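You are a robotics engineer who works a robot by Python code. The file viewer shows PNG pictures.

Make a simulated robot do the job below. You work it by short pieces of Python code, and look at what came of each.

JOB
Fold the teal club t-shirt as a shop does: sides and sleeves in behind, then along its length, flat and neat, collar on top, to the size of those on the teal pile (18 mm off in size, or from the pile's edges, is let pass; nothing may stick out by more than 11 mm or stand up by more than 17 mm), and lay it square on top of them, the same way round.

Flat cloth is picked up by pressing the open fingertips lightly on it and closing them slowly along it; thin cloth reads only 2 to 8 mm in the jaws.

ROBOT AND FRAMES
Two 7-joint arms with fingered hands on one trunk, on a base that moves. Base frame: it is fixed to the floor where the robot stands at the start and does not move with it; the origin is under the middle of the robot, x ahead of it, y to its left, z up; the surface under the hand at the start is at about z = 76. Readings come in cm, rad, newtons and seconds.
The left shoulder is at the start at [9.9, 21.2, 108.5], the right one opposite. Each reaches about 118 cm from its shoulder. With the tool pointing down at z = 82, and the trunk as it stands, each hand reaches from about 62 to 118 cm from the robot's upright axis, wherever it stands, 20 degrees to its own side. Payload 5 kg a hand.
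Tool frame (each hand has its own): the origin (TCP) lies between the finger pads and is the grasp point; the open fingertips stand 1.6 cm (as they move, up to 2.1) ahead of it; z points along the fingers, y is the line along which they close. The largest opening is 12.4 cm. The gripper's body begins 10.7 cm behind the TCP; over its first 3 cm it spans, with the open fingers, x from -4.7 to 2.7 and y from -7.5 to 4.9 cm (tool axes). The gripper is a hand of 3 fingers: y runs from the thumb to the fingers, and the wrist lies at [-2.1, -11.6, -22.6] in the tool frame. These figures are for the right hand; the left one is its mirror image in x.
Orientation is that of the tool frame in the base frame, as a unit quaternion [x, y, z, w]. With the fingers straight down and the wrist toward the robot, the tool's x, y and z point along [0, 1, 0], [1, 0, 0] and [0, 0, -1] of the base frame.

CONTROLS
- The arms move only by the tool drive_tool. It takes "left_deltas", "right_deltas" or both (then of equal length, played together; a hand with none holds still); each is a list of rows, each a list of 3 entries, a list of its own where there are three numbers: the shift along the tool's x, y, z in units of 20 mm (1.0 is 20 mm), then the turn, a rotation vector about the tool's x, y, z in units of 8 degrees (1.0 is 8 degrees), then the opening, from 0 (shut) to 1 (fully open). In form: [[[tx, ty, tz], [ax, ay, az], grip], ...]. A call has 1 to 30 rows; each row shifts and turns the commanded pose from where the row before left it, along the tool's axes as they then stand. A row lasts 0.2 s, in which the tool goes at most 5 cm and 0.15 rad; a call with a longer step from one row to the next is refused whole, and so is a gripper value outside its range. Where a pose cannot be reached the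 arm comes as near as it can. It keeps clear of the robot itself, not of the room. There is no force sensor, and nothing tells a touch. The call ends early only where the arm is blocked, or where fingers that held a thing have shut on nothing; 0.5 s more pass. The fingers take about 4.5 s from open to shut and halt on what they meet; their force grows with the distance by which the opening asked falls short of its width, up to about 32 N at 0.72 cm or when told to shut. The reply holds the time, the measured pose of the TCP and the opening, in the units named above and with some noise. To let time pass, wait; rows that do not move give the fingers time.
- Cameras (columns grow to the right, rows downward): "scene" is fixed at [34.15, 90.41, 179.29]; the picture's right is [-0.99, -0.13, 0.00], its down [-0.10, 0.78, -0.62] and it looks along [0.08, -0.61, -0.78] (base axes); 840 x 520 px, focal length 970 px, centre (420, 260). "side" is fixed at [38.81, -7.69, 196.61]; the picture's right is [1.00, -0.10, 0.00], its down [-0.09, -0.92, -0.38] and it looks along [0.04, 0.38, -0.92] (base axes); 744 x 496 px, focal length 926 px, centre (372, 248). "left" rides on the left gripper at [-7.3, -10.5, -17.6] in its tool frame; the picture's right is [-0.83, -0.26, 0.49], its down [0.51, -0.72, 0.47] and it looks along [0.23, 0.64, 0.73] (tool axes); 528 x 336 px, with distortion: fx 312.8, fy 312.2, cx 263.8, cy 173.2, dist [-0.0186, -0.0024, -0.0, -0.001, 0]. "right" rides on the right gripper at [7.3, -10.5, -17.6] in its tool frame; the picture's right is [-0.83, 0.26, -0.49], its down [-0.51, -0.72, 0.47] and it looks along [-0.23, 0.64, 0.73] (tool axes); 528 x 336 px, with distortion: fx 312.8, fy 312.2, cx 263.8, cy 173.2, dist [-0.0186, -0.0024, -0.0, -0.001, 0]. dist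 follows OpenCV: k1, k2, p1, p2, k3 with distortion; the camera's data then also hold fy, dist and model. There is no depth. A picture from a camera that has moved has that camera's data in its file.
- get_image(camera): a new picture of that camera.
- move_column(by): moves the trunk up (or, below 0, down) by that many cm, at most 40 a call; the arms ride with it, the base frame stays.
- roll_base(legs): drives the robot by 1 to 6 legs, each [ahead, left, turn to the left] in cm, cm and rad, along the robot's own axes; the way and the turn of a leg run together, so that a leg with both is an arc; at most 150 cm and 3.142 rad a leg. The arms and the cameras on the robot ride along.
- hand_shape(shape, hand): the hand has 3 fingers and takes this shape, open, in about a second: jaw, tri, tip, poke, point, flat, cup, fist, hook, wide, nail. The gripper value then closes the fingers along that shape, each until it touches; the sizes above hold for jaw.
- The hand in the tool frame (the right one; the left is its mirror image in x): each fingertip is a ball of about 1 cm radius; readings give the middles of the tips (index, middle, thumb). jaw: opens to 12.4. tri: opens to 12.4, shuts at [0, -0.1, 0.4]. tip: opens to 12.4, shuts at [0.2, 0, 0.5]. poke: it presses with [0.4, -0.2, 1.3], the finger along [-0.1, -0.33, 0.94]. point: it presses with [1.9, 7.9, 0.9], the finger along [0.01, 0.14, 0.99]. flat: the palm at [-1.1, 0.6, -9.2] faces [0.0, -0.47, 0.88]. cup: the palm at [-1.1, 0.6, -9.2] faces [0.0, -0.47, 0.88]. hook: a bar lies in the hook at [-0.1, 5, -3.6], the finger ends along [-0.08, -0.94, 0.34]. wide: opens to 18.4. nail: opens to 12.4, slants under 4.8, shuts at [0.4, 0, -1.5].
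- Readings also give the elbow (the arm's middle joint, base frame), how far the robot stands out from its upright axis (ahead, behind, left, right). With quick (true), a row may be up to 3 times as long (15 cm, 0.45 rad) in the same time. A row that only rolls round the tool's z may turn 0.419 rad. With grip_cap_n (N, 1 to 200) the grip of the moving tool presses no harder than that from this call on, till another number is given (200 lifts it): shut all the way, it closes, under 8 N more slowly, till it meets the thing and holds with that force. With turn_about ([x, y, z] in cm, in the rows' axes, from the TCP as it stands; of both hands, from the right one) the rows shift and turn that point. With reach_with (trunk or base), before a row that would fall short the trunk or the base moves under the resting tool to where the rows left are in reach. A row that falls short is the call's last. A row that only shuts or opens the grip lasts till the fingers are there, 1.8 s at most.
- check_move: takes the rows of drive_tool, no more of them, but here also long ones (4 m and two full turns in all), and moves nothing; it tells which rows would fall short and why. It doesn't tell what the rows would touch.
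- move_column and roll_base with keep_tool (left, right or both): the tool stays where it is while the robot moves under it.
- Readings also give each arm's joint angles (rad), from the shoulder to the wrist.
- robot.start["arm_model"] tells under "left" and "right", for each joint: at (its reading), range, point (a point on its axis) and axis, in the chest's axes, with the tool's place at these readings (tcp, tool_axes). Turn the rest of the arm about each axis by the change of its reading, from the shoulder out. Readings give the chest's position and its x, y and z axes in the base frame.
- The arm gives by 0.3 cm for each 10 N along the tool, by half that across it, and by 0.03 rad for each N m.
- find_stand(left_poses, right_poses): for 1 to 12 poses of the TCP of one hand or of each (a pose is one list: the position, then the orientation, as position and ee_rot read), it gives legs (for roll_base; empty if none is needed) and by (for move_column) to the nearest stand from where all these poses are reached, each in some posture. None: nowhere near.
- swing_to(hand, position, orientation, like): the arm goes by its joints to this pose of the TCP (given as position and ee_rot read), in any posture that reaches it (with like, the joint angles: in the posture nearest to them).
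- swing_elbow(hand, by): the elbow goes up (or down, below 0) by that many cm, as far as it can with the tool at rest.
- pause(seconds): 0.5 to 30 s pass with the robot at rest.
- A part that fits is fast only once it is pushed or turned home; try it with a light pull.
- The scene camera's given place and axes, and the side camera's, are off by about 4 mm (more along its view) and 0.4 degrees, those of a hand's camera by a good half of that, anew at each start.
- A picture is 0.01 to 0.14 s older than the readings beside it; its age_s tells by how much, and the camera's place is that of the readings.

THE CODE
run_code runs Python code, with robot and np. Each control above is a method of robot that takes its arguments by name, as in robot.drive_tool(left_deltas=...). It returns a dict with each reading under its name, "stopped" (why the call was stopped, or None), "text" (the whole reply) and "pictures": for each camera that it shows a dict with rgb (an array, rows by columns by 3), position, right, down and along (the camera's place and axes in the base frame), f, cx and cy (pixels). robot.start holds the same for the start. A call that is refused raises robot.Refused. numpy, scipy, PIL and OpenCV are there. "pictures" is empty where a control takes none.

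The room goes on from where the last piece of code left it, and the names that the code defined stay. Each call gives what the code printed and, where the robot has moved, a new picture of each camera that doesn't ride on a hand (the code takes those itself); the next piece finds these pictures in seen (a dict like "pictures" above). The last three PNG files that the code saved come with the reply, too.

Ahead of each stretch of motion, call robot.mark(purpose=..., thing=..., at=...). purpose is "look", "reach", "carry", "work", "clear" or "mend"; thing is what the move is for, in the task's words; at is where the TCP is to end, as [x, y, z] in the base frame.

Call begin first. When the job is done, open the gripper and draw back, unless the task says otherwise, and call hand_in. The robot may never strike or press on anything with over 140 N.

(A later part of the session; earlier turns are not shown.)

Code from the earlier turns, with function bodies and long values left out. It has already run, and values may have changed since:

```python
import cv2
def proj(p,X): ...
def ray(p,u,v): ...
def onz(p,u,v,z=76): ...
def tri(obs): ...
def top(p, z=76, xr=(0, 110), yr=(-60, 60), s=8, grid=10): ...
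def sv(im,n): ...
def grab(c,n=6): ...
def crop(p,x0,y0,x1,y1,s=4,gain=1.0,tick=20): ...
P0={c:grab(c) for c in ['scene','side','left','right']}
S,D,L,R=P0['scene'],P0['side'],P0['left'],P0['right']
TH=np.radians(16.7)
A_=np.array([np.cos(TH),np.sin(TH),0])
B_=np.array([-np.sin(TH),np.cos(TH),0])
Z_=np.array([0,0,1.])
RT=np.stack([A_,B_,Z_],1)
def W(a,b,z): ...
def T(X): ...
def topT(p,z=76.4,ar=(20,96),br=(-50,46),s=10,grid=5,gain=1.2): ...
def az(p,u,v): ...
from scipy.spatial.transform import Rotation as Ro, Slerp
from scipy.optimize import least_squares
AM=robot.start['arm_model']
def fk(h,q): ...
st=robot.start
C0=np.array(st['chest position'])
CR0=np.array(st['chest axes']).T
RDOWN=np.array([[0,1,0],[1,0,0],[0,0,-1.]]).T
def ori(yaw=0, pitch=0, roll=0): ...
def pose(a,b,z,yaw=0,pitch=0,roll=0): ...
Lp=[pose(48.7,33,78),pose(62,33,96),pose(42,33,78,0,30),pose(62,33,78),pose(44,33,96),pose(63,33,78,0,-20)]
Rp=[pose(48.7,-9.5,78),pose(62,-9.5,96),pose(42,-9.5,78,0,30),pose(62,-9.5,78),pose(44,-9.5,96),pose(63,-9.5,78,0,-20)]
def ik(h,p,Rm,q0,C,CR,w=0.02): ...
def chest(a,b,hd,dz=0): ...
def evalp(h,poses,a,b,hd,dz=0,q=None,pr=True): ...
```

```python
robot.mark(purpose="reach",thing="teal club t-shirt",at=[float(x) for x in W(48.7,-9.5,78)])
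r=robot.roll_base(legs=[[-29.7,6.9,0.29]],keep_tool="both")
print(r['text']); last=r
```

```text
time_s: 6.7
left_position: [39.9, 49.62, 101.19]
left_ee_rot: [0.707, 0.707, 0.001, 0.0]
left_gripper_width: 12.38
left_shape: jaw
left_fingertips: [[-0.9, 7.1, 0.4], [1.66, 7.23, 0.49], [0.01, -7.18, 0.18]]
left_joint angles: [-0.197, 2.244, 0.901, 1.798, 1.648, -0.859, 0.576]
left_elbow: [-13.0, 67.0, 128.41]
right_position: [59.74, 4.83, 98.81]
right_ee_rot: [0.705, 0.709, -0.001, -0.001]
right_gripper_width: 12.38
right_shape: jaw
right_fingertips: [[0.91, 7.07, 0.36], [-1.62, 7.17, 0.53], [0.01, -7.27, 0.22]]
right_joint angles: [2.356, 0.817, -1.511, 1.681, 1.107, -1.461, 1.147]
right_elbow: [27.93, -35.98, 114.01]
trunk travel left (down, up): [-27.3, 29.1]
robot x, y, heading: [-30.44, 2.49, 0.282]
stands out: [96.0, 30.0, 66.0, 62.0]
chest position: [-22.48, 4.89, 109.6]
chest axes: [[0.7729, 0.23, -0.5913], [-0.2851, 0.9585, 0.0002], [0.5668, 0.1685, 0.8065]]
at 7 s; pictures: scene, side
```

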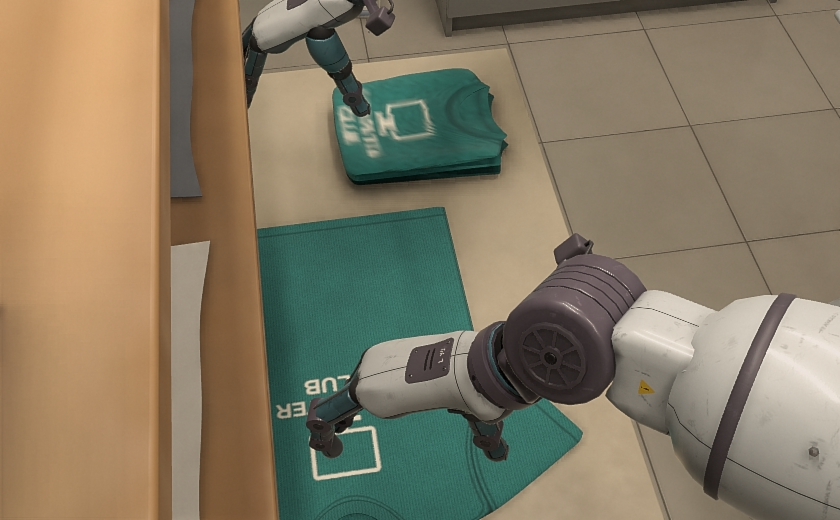

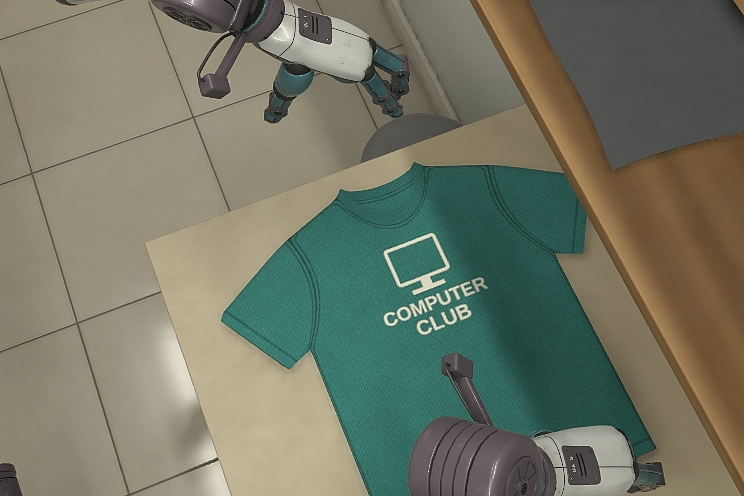

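```python
H=('left','right')
def state(n=4):
    rs=[robot.get_image(camera='side') for _ in range(1)]
    return rs[0]
CMD={h:[np.array(last[h+'_position'],float),Ro.from_quat(last[h+'_ee_rot']).as_matrix(),1.0] for h in H}
def par(p,Rm):
    M=RT.T@Rm@RDOWN.T
    y,pi,ro=Ro.from_matrix(M).as_euler('ZYX',degrees=True)
    return np.r_[T(p),y,-pi,ro]
def cur(h): return np.r_[par(CMD[h][0],CMD[h][1]),CMD[h][2]]
def meas(h,r=None):
    r=r or last
    return par(r[h+'_position'],Ro.from_quat(r[h+'_ee_rot']).as_matrix())
def rows(h,tr):
    p,Rm,g=CMD[h]; out=[]; 
    for k in tr:
        p2=W(*k[:3]); R2=ori(*k[3:6])
        d=Rm.T@(p2-p)/2; rv=np.degrees(Ro.from_matrix(Rm.T@R2).as_rotvec())/8
        out.append([[float(x) for x in d],[float(x) for x in rv],float(np.clip(k[6],0,1))]); p,Rm,g=p2,R2,k[6]
    return out,[p,Rm,g]
def rep(r):
    print('t',r['time_s'],'stopped',r['stopped'])
    for h in H:
        print(h,'cmd',cur(h).round(2),'\n   meas',meas(h,r).round(2),'w',r[h+'_gripper_width'],'tips',r[h+'_fingertips'],'\n   q',r[h+'_joint angles'],'elb',T(r[h+'_elbow']).round(0))
def go(L=None,R=None,check=False,quiet=False,**kw):
    global last
    args={};new={}
    for h,tr in (('left',L),('right',R)):
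        if tr is not None: args[h+'_deltas'],new[h]=rows(h,tr)
    if check:
        r=robot.check_move(**args); print(r['text']); return r
    r=robot.drive_tool(**args,**kw); last=r
    for h in new: CMD[h]=new[h]
    if not quiet: rep(r)
    if r['stopped'] or 'short' in r['text']: print(r['text'])
    return r
from scipy.interpolate import PchipInterpolator, CubicSpline
def ease(n,k=1.0):
    t=np.arange(1,n+1)/n; return (1-k)*t+k*(3*t*t-2*t**3)
def line(s,e,n,k=0.7):
    s=np.array(s,float);e=np.array(e,float); return s+(e-s)*ease(n,k)[:,None]
def path(keys,ts):
    keys=np.array(keys,float); return PchipInterpolator(ts,keys)(np.arange(1,ts[-1]+1))
np.set_printoptions(suppress=True,linewidth=160)
print(cur('left'),cur('right'))
G=0.36
tl=line(cur('left'),[48.7,32.7,81.0,0,0,0,G],15); tr_=line(cur('right'),[48.7,-9.5,81.0,0,0,0,G],15)
tl[:,6]=tr_[:,6]=np.linspace(1,G,16)[1:]
go(tl,tr_,check=True)
```

```text
[ 52.47594654  36.06146745 101.19       -16.70005731   0.08104065   0.08104073   1.        ] [ 58.60826715 -12.54063481  98.81       -16.37583739  -0.16208001   0.0004585    1.        ]
every row is in reach
left fingertips at the last pose, as now bent (base frame): [[44.3, 46.5, 80.6], [43.7, 48.9, 80.5], [30.4, 43.2, 80.8]]
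right fingertips at the last pose, as now bent (base frame): [[55.9, 7.8, 80.6], [56.7, 5.5, 80.5], [42.5, 2.9, 80.8]]
at 7 s; pictures: scene, side
```

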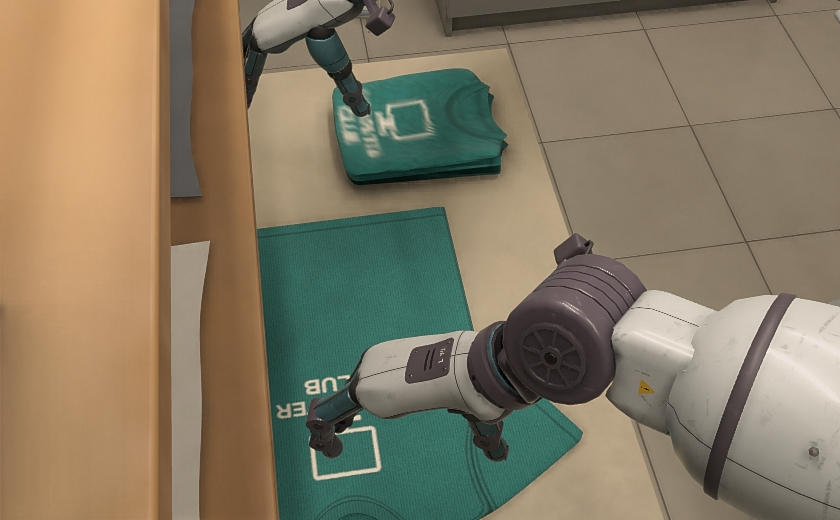

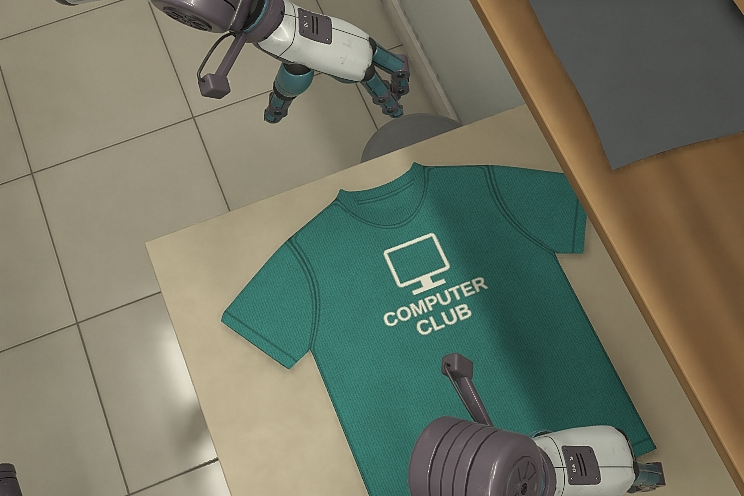

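```python
robot.mark(purpose="reach",thing="teal club t-shirt, near side's fold line",at=[float(x) for x in W(48.7,-9.5,78)])
go(tl,tr_)
def snap(n=3): return {c:grab(c,n) for c in ['scene','side','left','right']}
def hands(P,n='h.png',s=1.6):
    sv(cv2.resize(np.hstack([P['left']['rgb'],P['right']['rgb']]),None,fx=s,fy=s,interpolation=cv2.INTER_CUBIC),n)
P1=snap(); hands(P1); r1=last
sv(np.hstack([topT(P1['left'],76.5,(28,80),(0,44),14,5),topT(P1['right'],76.5,(28,80),(-40,10),14,5)]),'a.png')
```

```text
t 10.2 stopped None
left cmd [48.7  32.7  81.    0.   -0.    0.    0.36] 
   meas [48.71 32.73 80.99 -0.12  0.14 -0.18] w 4.52 tips [[-0.82, 2.9, 0.39], [1.52, 3.13, 0.44], [0.02, -3.14, 0.23]] 
   q [-0.414, 2.309, 0.778, 2.002, 1.011, -0.84, 1.426] elb [ 12.  66. 123.]
right cmd [48.7  -9.5  81.    0.   -0.    0.    0.36] 
   meas [48.74 -9.48 81.01 -0.19  0.23 -0.12] w 4.66 tips [[0.75, 3.11, 0.45], [-1.46, 3.19, 0.57], [-0.01, -3.49, 0.3]] 
   q [2.131, 0.969, -1.592, 2.0, 0.911, -1.21, 1.159] elb [ 11. -47. 106.]
at 10 s; pictures: scene, side, h.png, a.png
```

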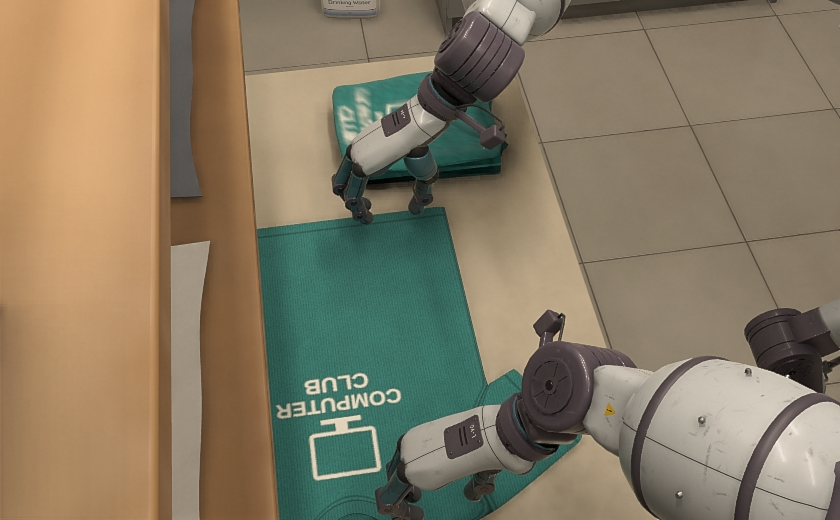

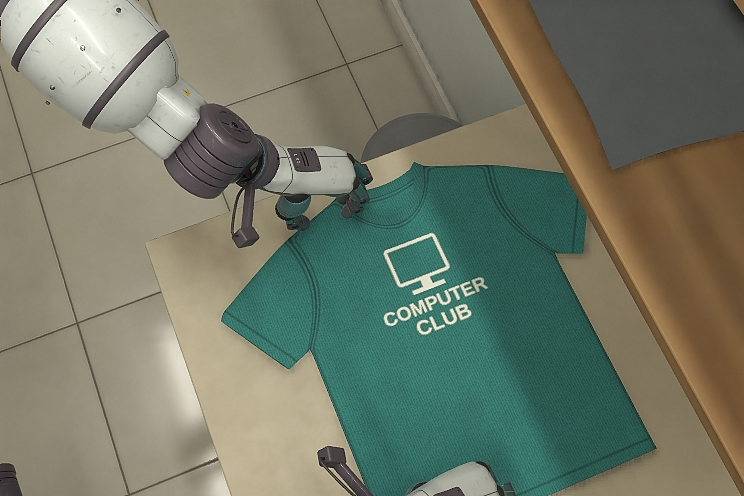

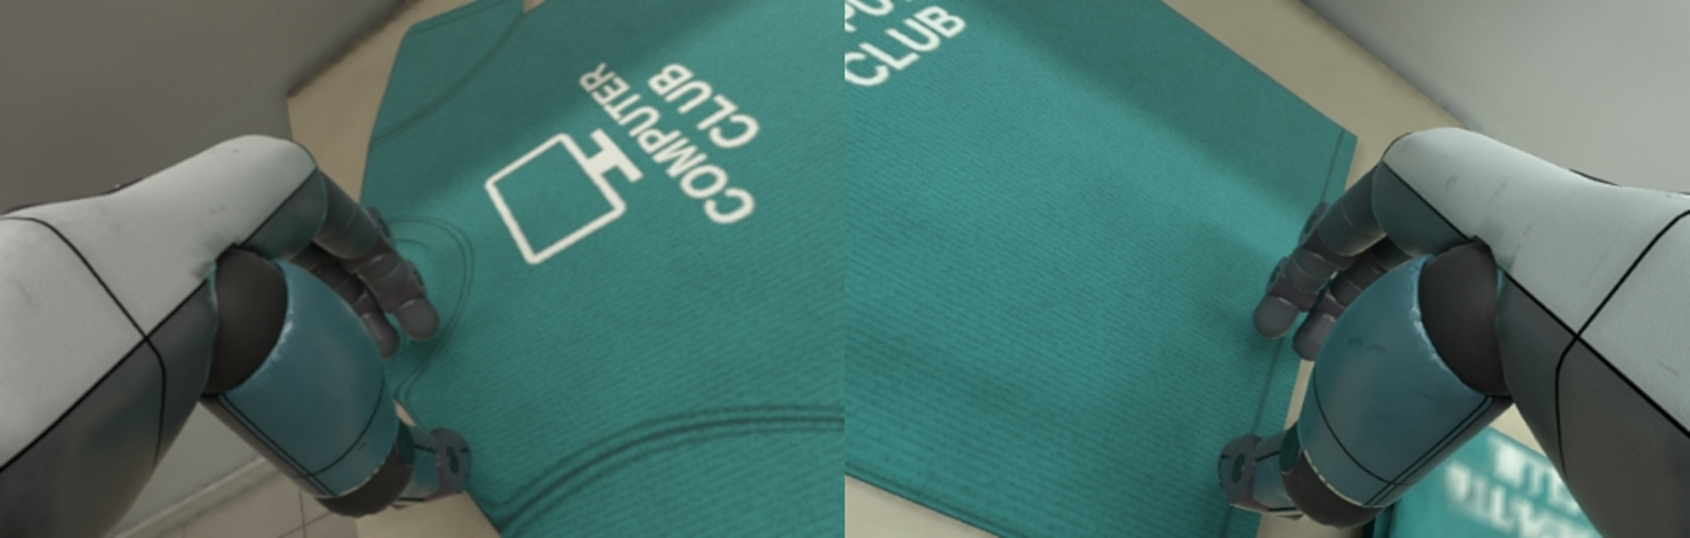

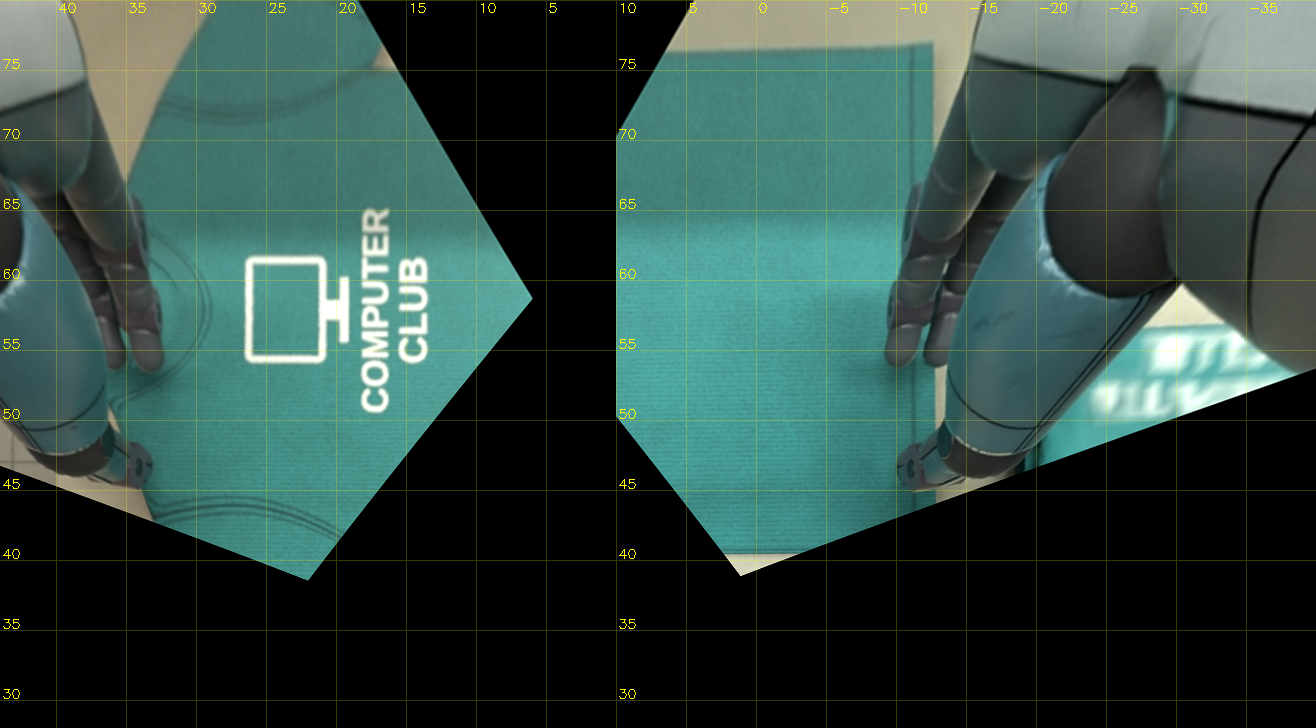

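```python
def corr(p,x):
    q=dict(p); Rr=Ro.from_rotvec(x[3:6]).as_matrix()
    q['position']=np.array(p['position'])+RT@x[:3]
    for k in('right','down','along'): q[k]=Rr@np.array(p[k])
    return q
def samp(p,X,ch=0,blur=1.0):
    g=cv2.GaussianBlur(p['rgb'][...,ch].astype(np.float32),(0,0),blur)
    from scipy.ndimage import map_coordinates
    uv=proj(p,X); return map_coordinates(g,[uv[:,1],uv[:,0]],order=1,mode='nearest')
def fitcam(p,ref,boxes,z=76.4,x0=None,sr=0.006):
    pts=[np.array([[a,b,z] for a in np.arange(a0,a1,.15) for b in np.arange(b0,b1,.15)])@RT.T for a0,a1,b0,b1 in boxes]
    x=np.zeros(6) if x0 is None else x0
    for bl in (4,2,1):
        nz=lambda v:(v-v.mean())/v.std()
        refs=[nz(samp(ref,X,0,bl*0.8)) for X in pts]
        def f(x):
            q=corr(p,x); return np.concatenate([(nz(samp(q,X,0,bl))-r_)*0.3 for X,r_ in zip(pts,refs)]+[x[3:]/sr,x[:3]/1.0])
        x=least_squares(f,x,diff_step=None,x_scale=[1,1,1,.02,.02,.02],jac=lambda x:np.stack([(f(x+e)-f(x-e))/(2*e.sum()) for e in np.diag([.02]*3+[.0005]*3)],1)).x
    return x
xl=fitcam(P1['left'],P0['side'],[(50,67,12,27.5)]); print('left',xl.round(3))
xl0=fitcam(P0['left'],P0['side'],[(50,67,12,27.5),(74,79,-8,10),(50,56,35,40)]); print('left0',xl0.round(3))
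xs=fitcam(P1['scene'],P0['side'],[(50,66,12,27.5),(39,43,0,12)]); print('scene',xs.round(3))
xr=fitcam(P1['right'],P1['side'],[(74,79,-14,3),(39.9,42,0,1.5),(53,62,12,15.5)]); print('right',xr.round(3))
```

```text
left [ 0.161  0.032  0.726  0.002 -0.001  0.004]
left0 [-0.393  0.386  0.352 -0.003 -0.004  0.006]
scene [-0.172  0.111  0.726  0.005  0.001  0.001]
right [ 0.126  0.595  0.219  0.003  0.001 -0.003]
at 10 s; pictures: none, as the robot has not moved
```

```python
go(line(cur('left'),[48.65,32.7,77.35,0,2,0,G],6),line(cur('right'),[48.7,-9.9,77.65,0,2,0,G],6))
P=snap(); hands(P)
```

```text
t 12.0 stopped None
left cmd [48.65 32.7  77.35 -0.    2.   -0.    0.36] 
   meas [48.59 32.64 77.46 -0.18  1.86 -0.19] w 4.43 tips [[-0.72, 3.21, 0.52], [1.56, 3.2, 0.52], [0.04, -3.3, 0.26]] 
   q [-0.48, 2.307, 0.777, 2.009, 0.874, -0.834, 1.518] elb [ 13.  66. 121.]
right cmd [48.7  -9.9  77.65 -0.    2.   -0.    0.36] 
   meas [48.71 -9.83 77.78 -0.03  1.81  0.06] w 4.5 tips [[0.77, 3.16, 0.5], [-1.59, 3.22, 0.51], [-0.04, -3.32, 0.32]] 
   q [2.091, 0.979, -1.621, 2.004, 0.827, -1.159, 1.201] elb [ 11. -48. 105.]
at 12 s; pictures: scene, side, h.png
```

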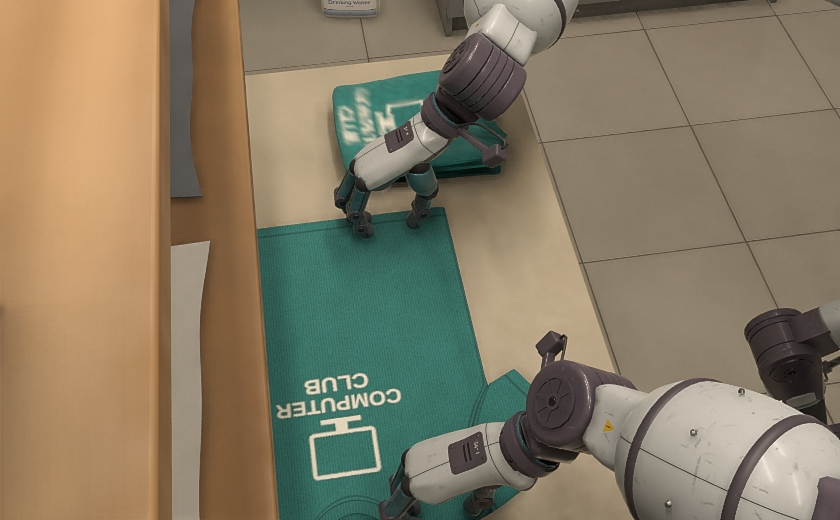

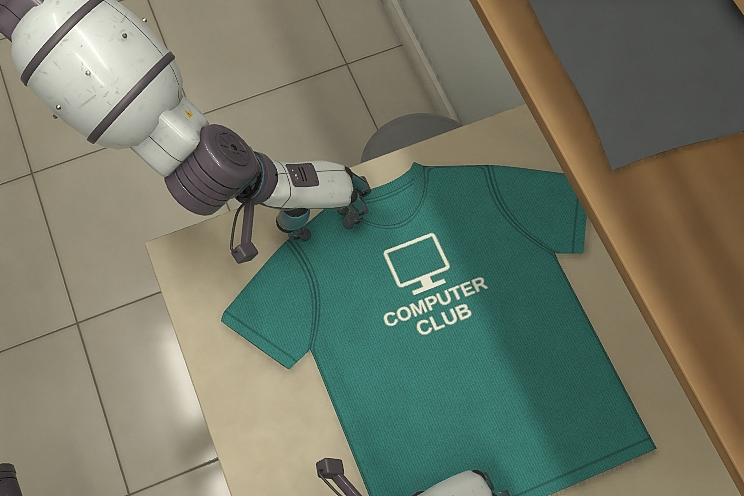

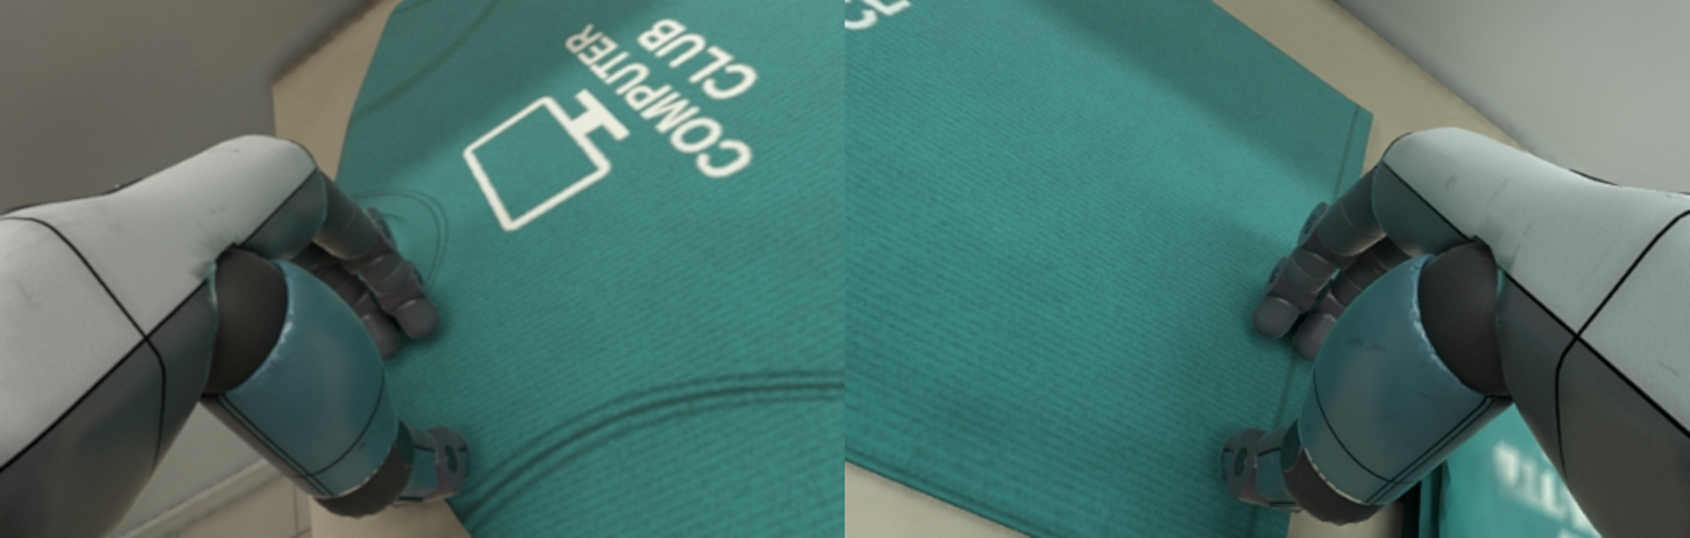

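```python
CO={'left':np.array([-7.3,-10.5,-17.6]),'right':np.array([7.3,-10.5,-17.6])}
def camerr(h,n=8):
    ps=np.array([robot.get_image(camera=h)['pictures'][h]['position'] for _ in range(n)])
    return T(ps.mean(0)-(CMD[h][0]+CMD[h][1]@CO[h])).round(3),ps.std(0).round(3)
for h in H: print(h,camerr(h), 'hover:',T(P1[h]['position']-(W(48.7,32.7 if h=='left' else -9.5,81)+ori()@CO[h])).round(3))
sv(np.hstack([crop(P['left'],200,140,340,336,4,1.4),crop(P['right'],190,140,330,336,4,1.4)]),'a.png')
sv(np.hstack([crop(P['scene'],320,170,460,260,5,1.4),crop(P['side'],260,170,400,260,5,1.4)]),'b.png')
```

```text
left (array([-0.121,  0.05 ,  0.157]), array([0., 0., 0.])) hover: [-0.17   0.128 -0.   ]
right (array([0.222, 0.056, 0.037]), array([0., 0., 0.])) hover: [ 0.102  0.064 -0.16 ]
at 12 s; pictures: a.png, b.png
```

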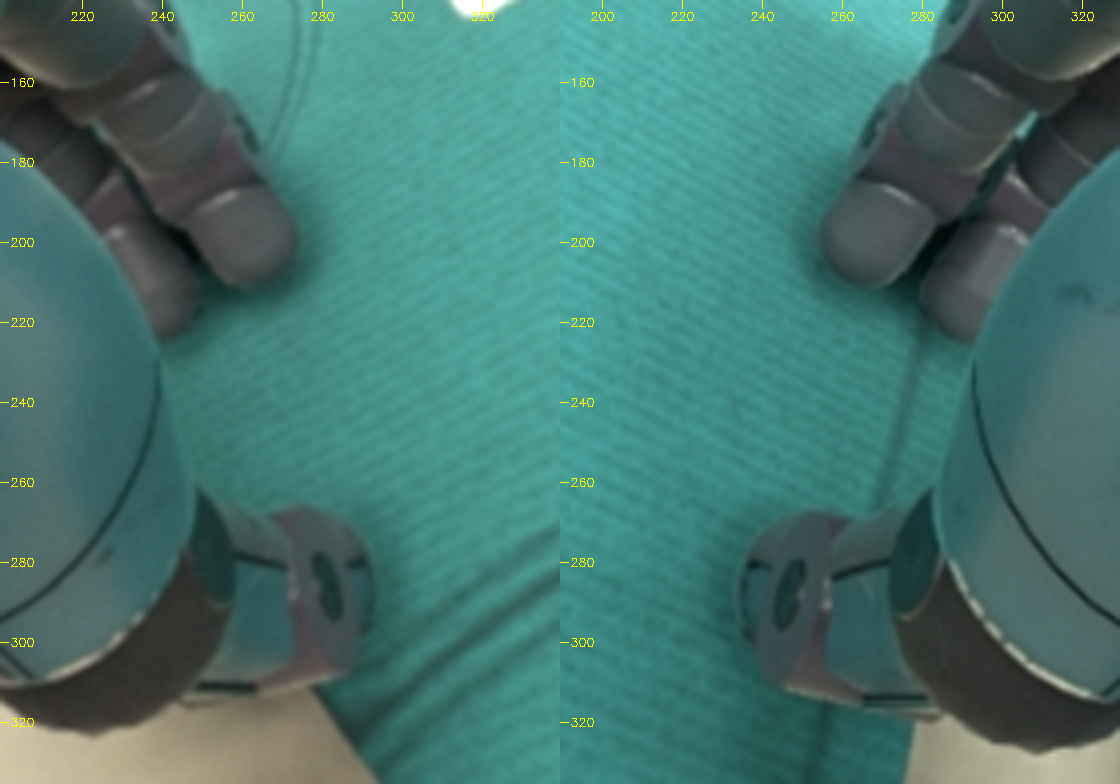

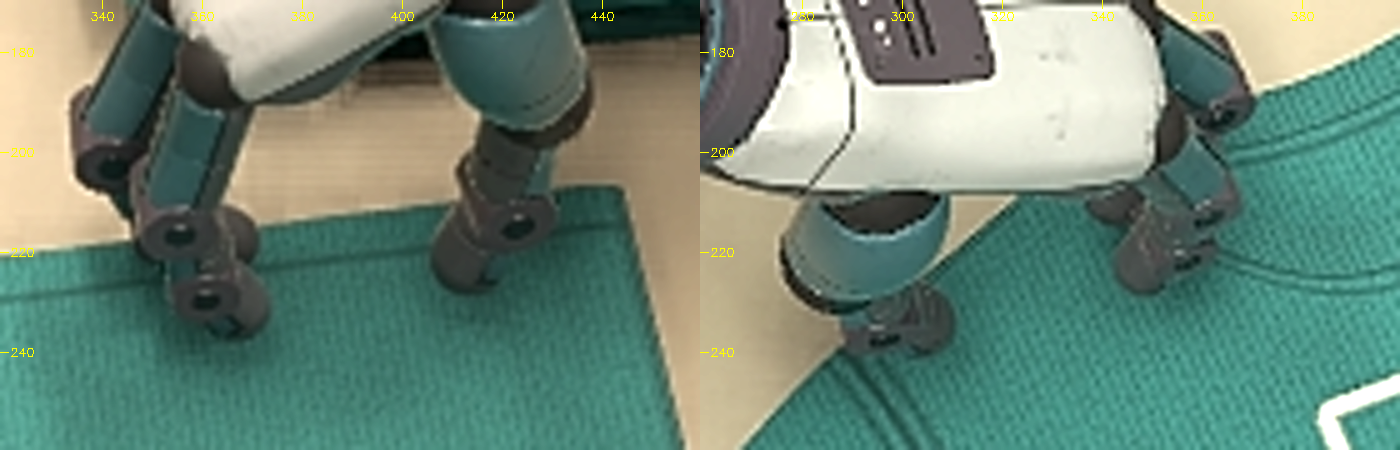

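```python
robot.mark(purpose="work",thing="teal club t-shirt: pinch the near fold line",at=[float(x) for x in W(48.7,-9.9,77.4)])
go(line(cur('left'),[48.65,32.7,77.05,0,2,0,G],2),line(cur('right'),[48.7,-9.9,77.35,0,2,0,G],2))
for h in H: print(h,camerr(h,1))
```

```text
t 13.0 stopped None
left cmd [48.65 32.7  77.05 -0.    2.   -0.    0.36] 
   meas [48.57 32.63 77.47 -0.19  1.7  -0.16] w 4.22 tips [[-0.72, 3.21, 0.52], [1.56, 3.2, 0.52], [0.05, -3.28, 0.43]] 
   q [-0.48, 2.311, 0.777, 2.005, 0.881, -0.831, 1.513] elb [ 13.  66. 121.]
right cmd [48.7  -9.9  77.35 -0.    2.   -0.    0.36] 
   meas [48.67 -9.8  77.78 -0.19  1.65  0.09] w 4.41 tips [[0.77, 3.16, 0.5], [-1.59, 3.22, 0.51], [-0.02, -3.26, 0.4]] 
   q [2.091, 0.977, -1.62, 2.002, 0.829, -1.159, 1.199] elb [ 11. -48. 105.]
left (array([-0.082,  0.038,  0.497]), array([0., 0., 0.]))
right (array([0.208, 0.081, 0.357]), array([0., 0., 0.]))
at 13 s; pictures: scene, side
```

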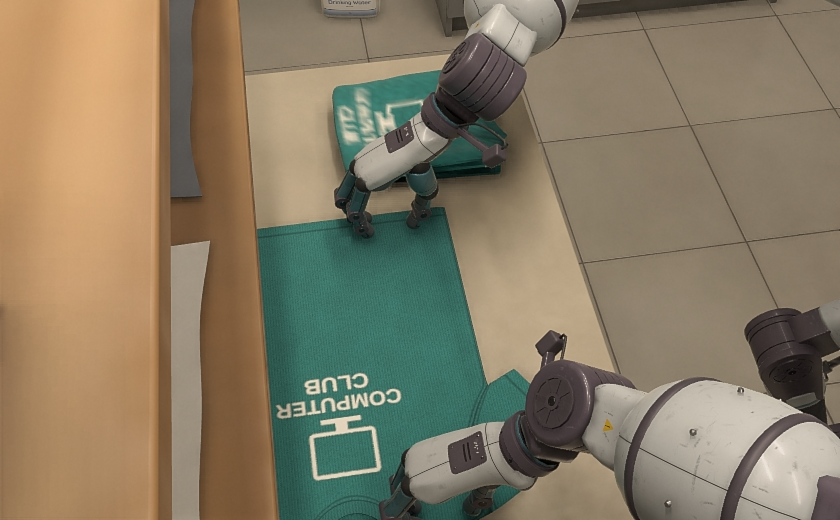

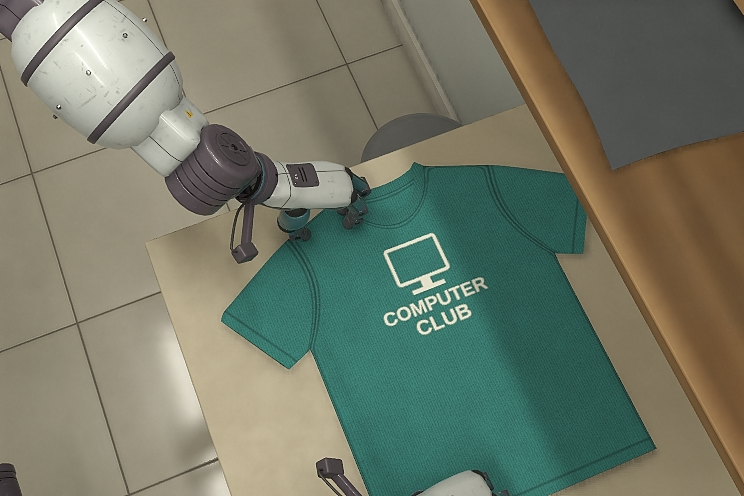

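```python
ZL,ZR=77.47,77.78
def closing(h,z,n=10,hold=2):
    s=cur(h); tr=np.tile(s,(n+hold,1)); tr[:,2]=z; tr[:n,6]=np.linspace(s[6],0,n+1)[1:]; tr[n:,6]=0; return tr
go(closing('left',ZL-0.25),closing('right',ZR-0.25))
P=snap(); hands(P)
sv(np.hstack([crop(P['scene'],320,170,460,260,5,1.4),crop(P['side'],260,170,400,260,5,1.4)]),'b.png')
```

```text
t 17.2 stopped None
left cmd [48.65 32.7  77.22 -0.    2.    0.    0.  ] 
   meas [48.62 32.7  77.3  -0.12  1.95 -0.12] w 0.45 tips [[-1.08, 1.28, 0.51], [1.61, 0.81, 0.11], [-0.22, -0.23, -0.01]] 
   q [-0.482, 2.307, 0.777, 2.009, 0.867, -0.834, 1.524] elb [ 13.  66. 121.]
right cmd [48.7  -9.9  77.53 -0.    2.    0.    0.  ] 
   meas [48.7  -9.85 77.57 -0.19  1.88 -0.03] w 0.58 tips [[1.06, 1.03, 0.41], [-1.63, 1.07, 0.33], [0.05, -0.18, 0.01]] 
   q [2.087, 0.979, -1.62, 2.005, 0.82, -1.159, 1.203] elb [ 11. -48. 105.]
at 18 s; pictures: scene, side, h.png, b.png
```

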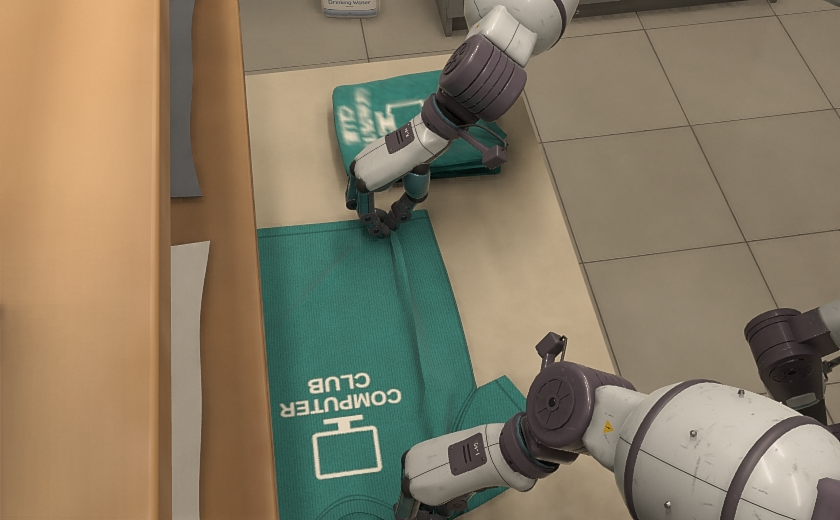

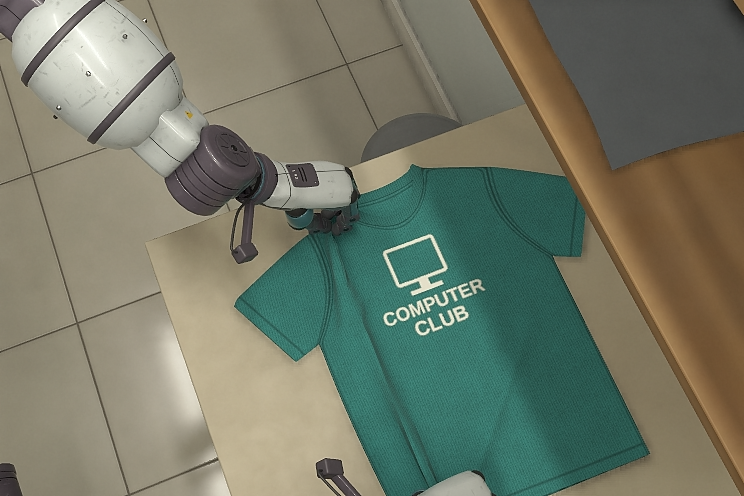

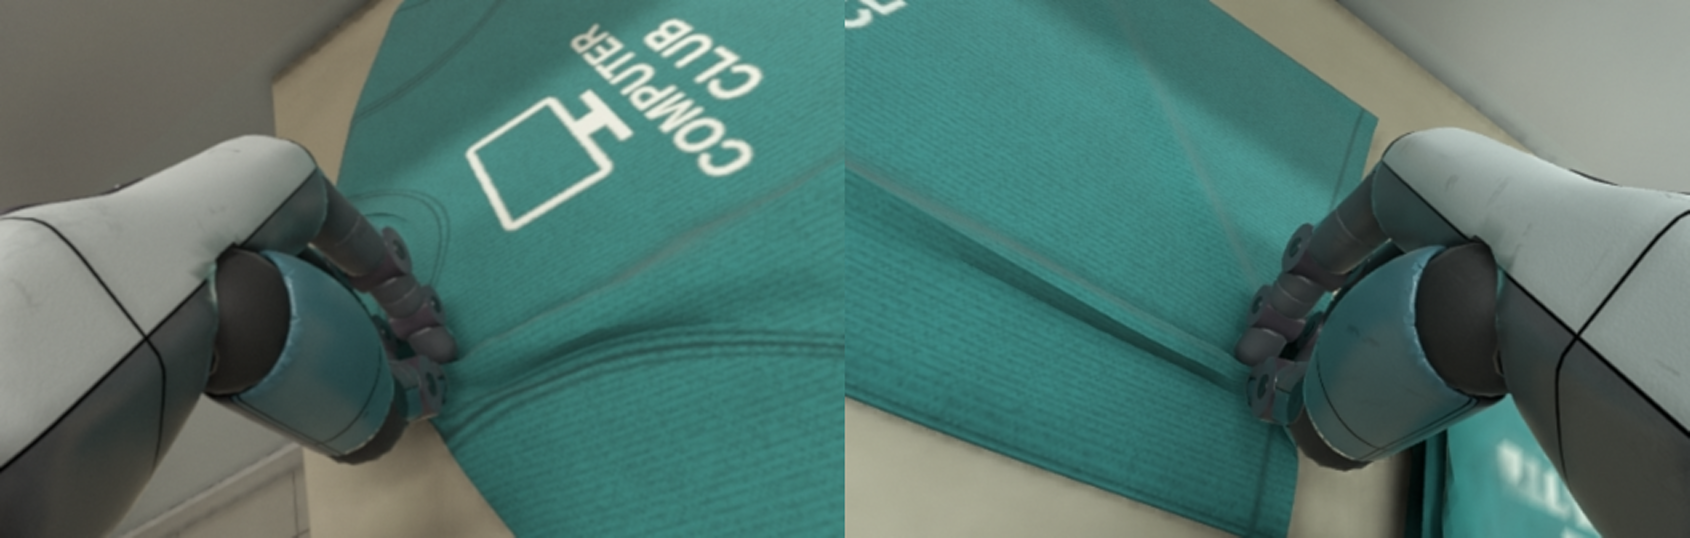

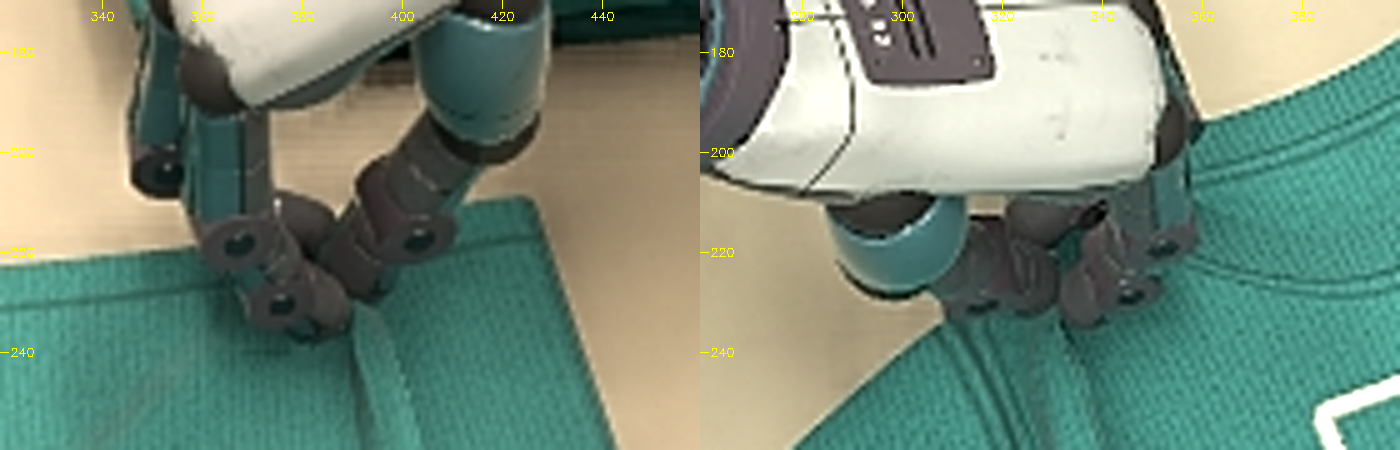

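```python
P2=P
robot.mark(purpose="work",thing="teal club t-shirt: fold the near side and sleeve in behind",at=[float(x) for x in W(42,-9.9,78)])
go(line(cur('left'),[49.5,32.8,82.5,0,2,0,0],6),line(cur('right'),[49.5,-10.0,82.8,0,2,0,0],6))
P=snap(); hands(P)
sv(np.hstack([topT(P2['side'],76.4,(26,86),(-18,44),11,5),topT(P2['scene'],76.0,(26,86),(-18,30),11,5)]),'a.png')
```

```text
t 19.1 stopped None
left cmd [49.5 32.8 82.5 -0.   2.  -0.   0. ] 
   meas [49.53 32.8  82.42 -0.12  1.95 -0.12] w 0.4 tips [[-1.08, 1.28, 0.45], [1.57, 0.83, 0.23], [-0.2, -0.28, -0.01]] 
   q [-0.391, 2.309, 0.78, 2.0, 0.997, -0.84, 1.431] elb [ 12.  66. 124.]
right cmd [ 49.5 -10.   82.8  -0.    2.   -0.    0. ] 
   meas [49.52 -9.98 82.78 -0.19  1.81  0.06] w 0.58 tips [[1.06, 1.03, 0.41], [-1.63, 1.07, 0.33], [0.05, -0.18, 0.01]] 
   q [2.155, 0.979, -1.587, 1.998, 0.913, -1.204, 1.15] elb [ 11. -48. 107.]
at 19 s; pictures: scene, side, h.png, a.png
```

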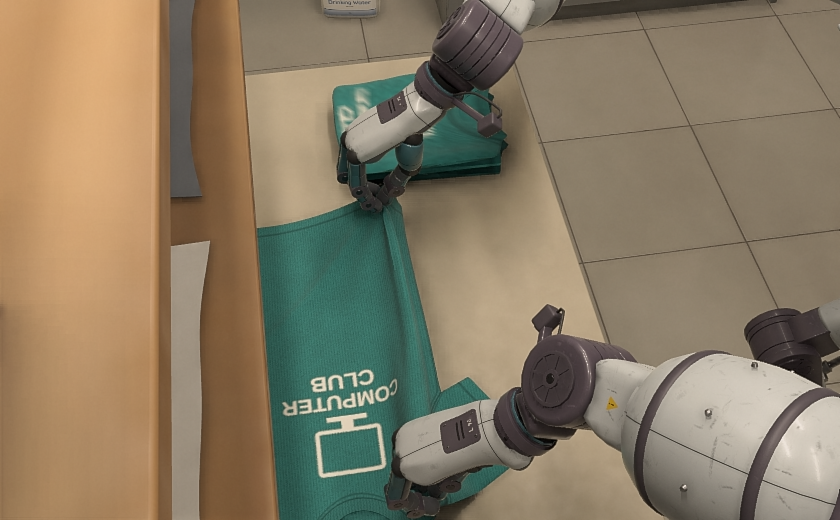

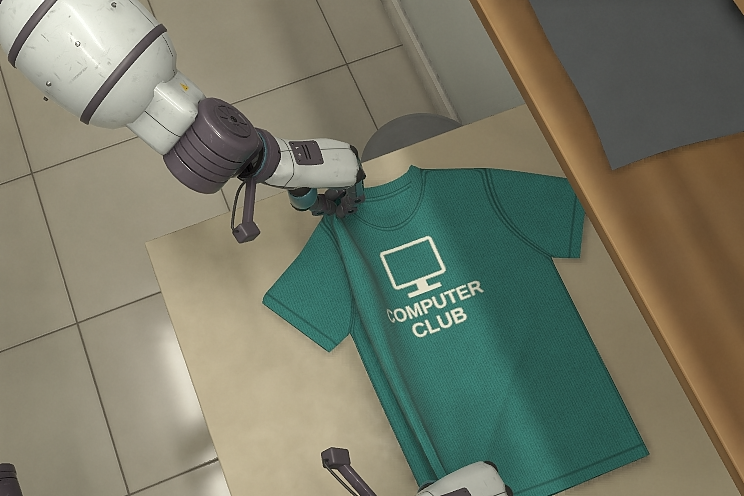

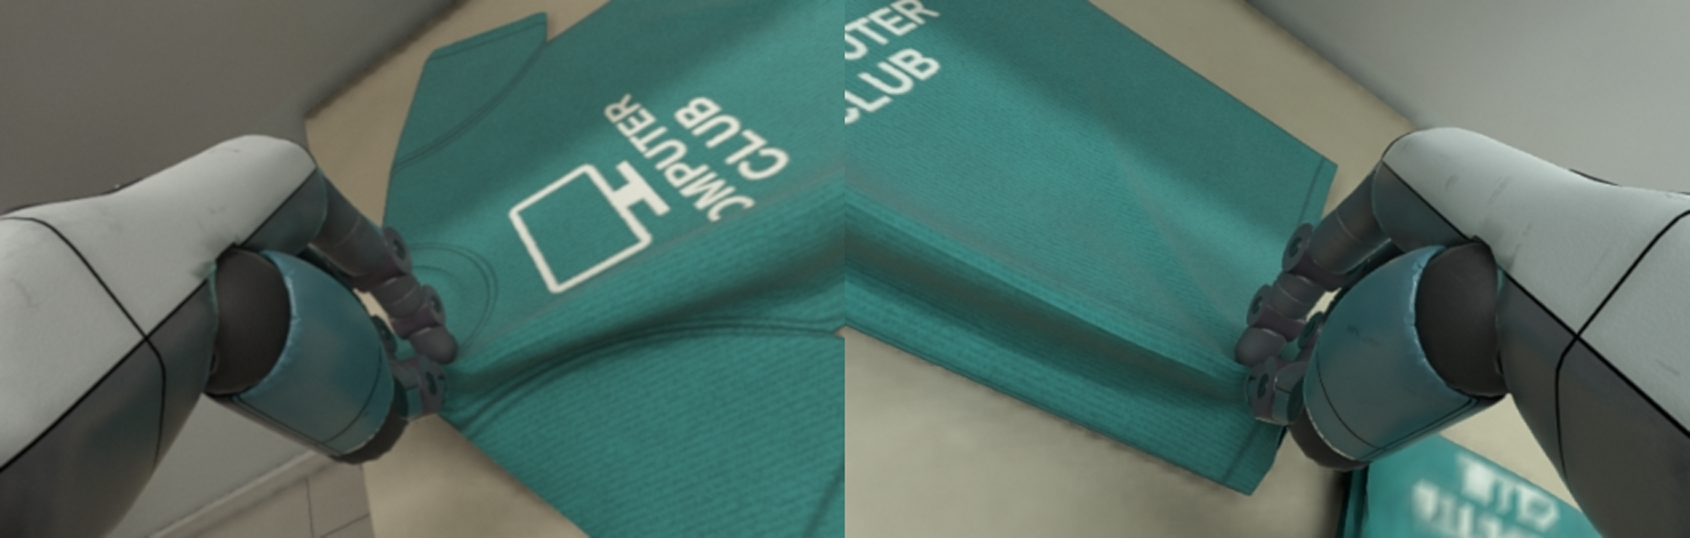

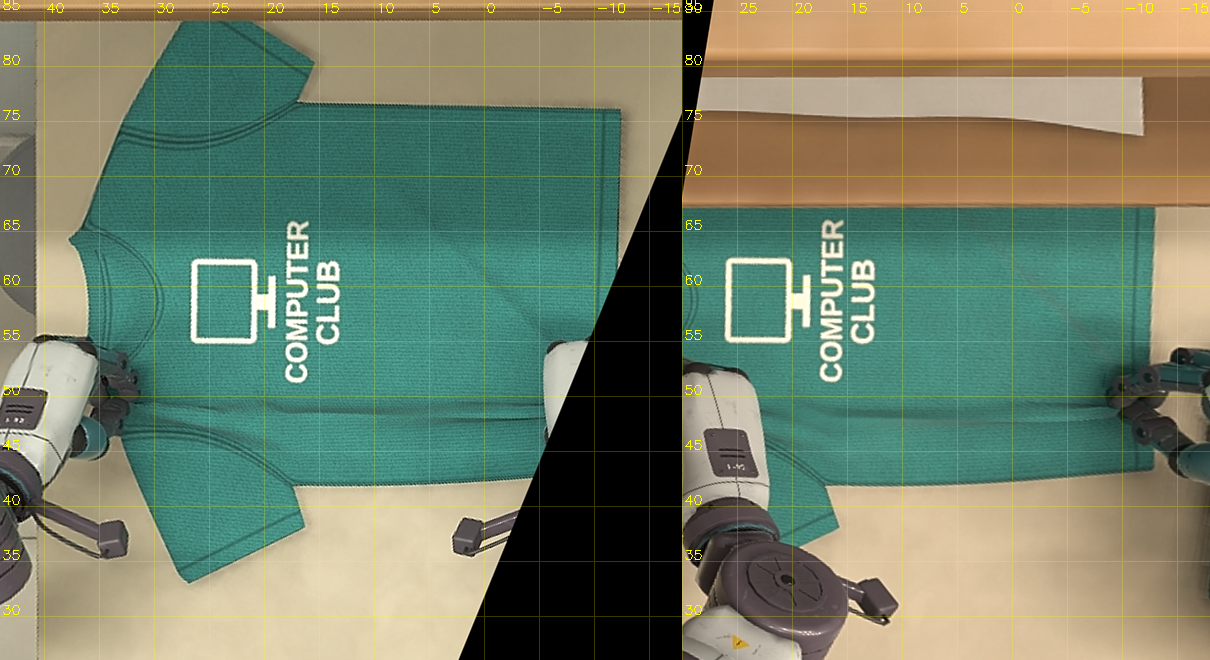

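```python
def two(keys,ts,bl,br,dzr=0.3):
    # keys: a,z,pitch,grip
    out=[]
    for h,b,dz in (('left',bl,0),('right',br,dzr)):
        out.append(path([cur(h)]+[[k[0],b,k[1]+dz,0,k[2],0,k[3]] for k in keys],[0]+list(ts)))
    return out
tl,tr_=two([(50.5,85,2,0),(55,91.5,2,0),(60.5,95,2,0),(62,95.4,2,0)],[2,6,10,12],33.0,-10.2)
go(tl,tr_)
P=snap(); hands(P)
```

```text
t 22.2 stopped None
left cmd [62.  33.  95.4 -0.   2.  -0.   0. ] 
   meas [62.08 33.   95.32 -0.12  1.97  0.04] w 0.4 tips [[-1.08, 1.28, 0.45], [1.48, 0.73, 0.21], [-0.2, -0.28, -0.01]] 
   q [-0.384, 2.428, 0.946, 1.618, 1.403, -0.873, 0.997] elb [ 15.  61. 127.]
right cmd [ 62.  -10.2  95.7  -0.    2.   -0.    0. ] 
   meas [ 62.   -10.18  95.63  -0.12   2.06   0.11] w 0.58 tips [[1.06, 1.03, 0.41], [-1.63, 1.07, 0.33], [0.05, -0.18, 0.01]] 
   q [2.297, 0.799, -1.506, 1.616, 1.133, -1.239, 0.878] elb [ 17. -42. 112.]
at 23 s; pictures: scene, side, h.png
```

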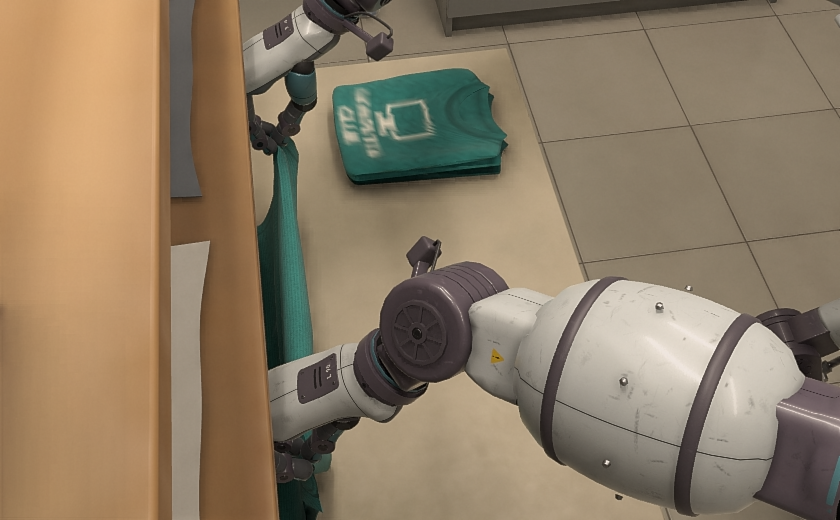

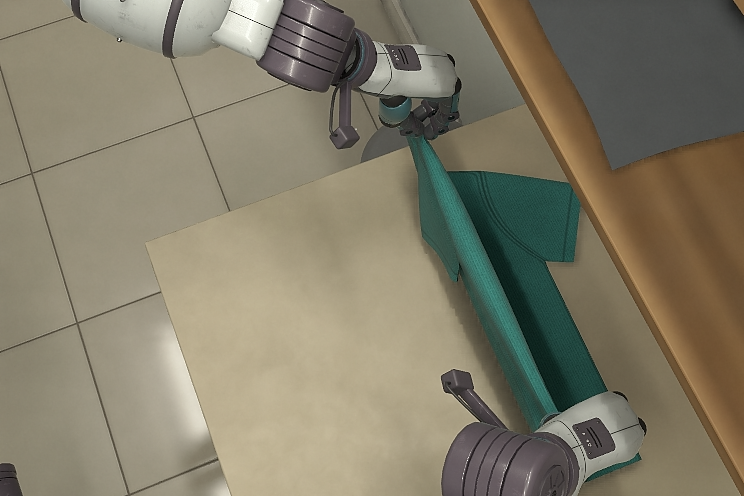

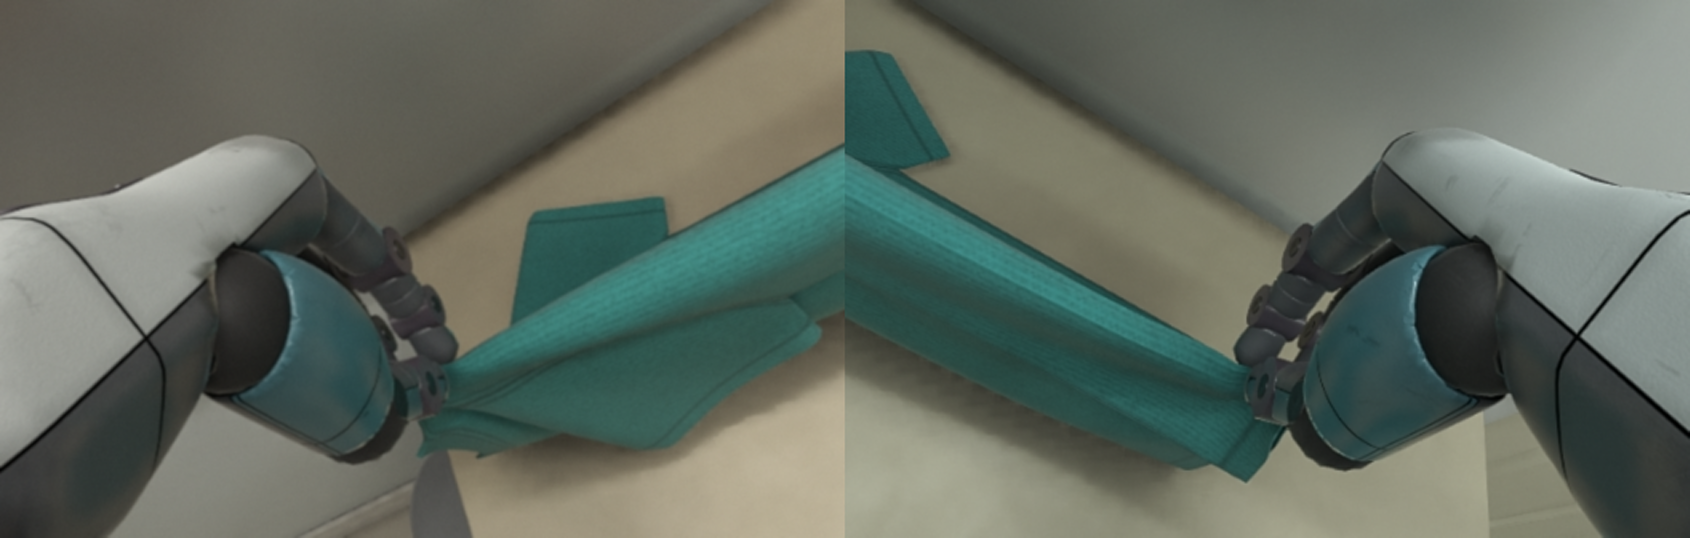

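```python
P3=P
for o in ([(P['side'],422,238),(P['left'],412,279)],[(P['side'],457,281),(P['left'],512,209)]):
    X,e=tri(o); print(T(X).round(1),e)
sv(crop(P['side'],380,100,660,480,3,1.4),'a.png'); sv(crop(P['scene'],230,110,400,520,3,1.4),'b.png')
```

```text
[60.6 26.  77.5] [array([-0.6,  0.4]), array([-0.7, -0.8])]
[60.8 16.3 83.5] [array([-2.5,  1.6]), array([-4. , -3.6])]
at 23 s; pictures: a.png, b.png
```

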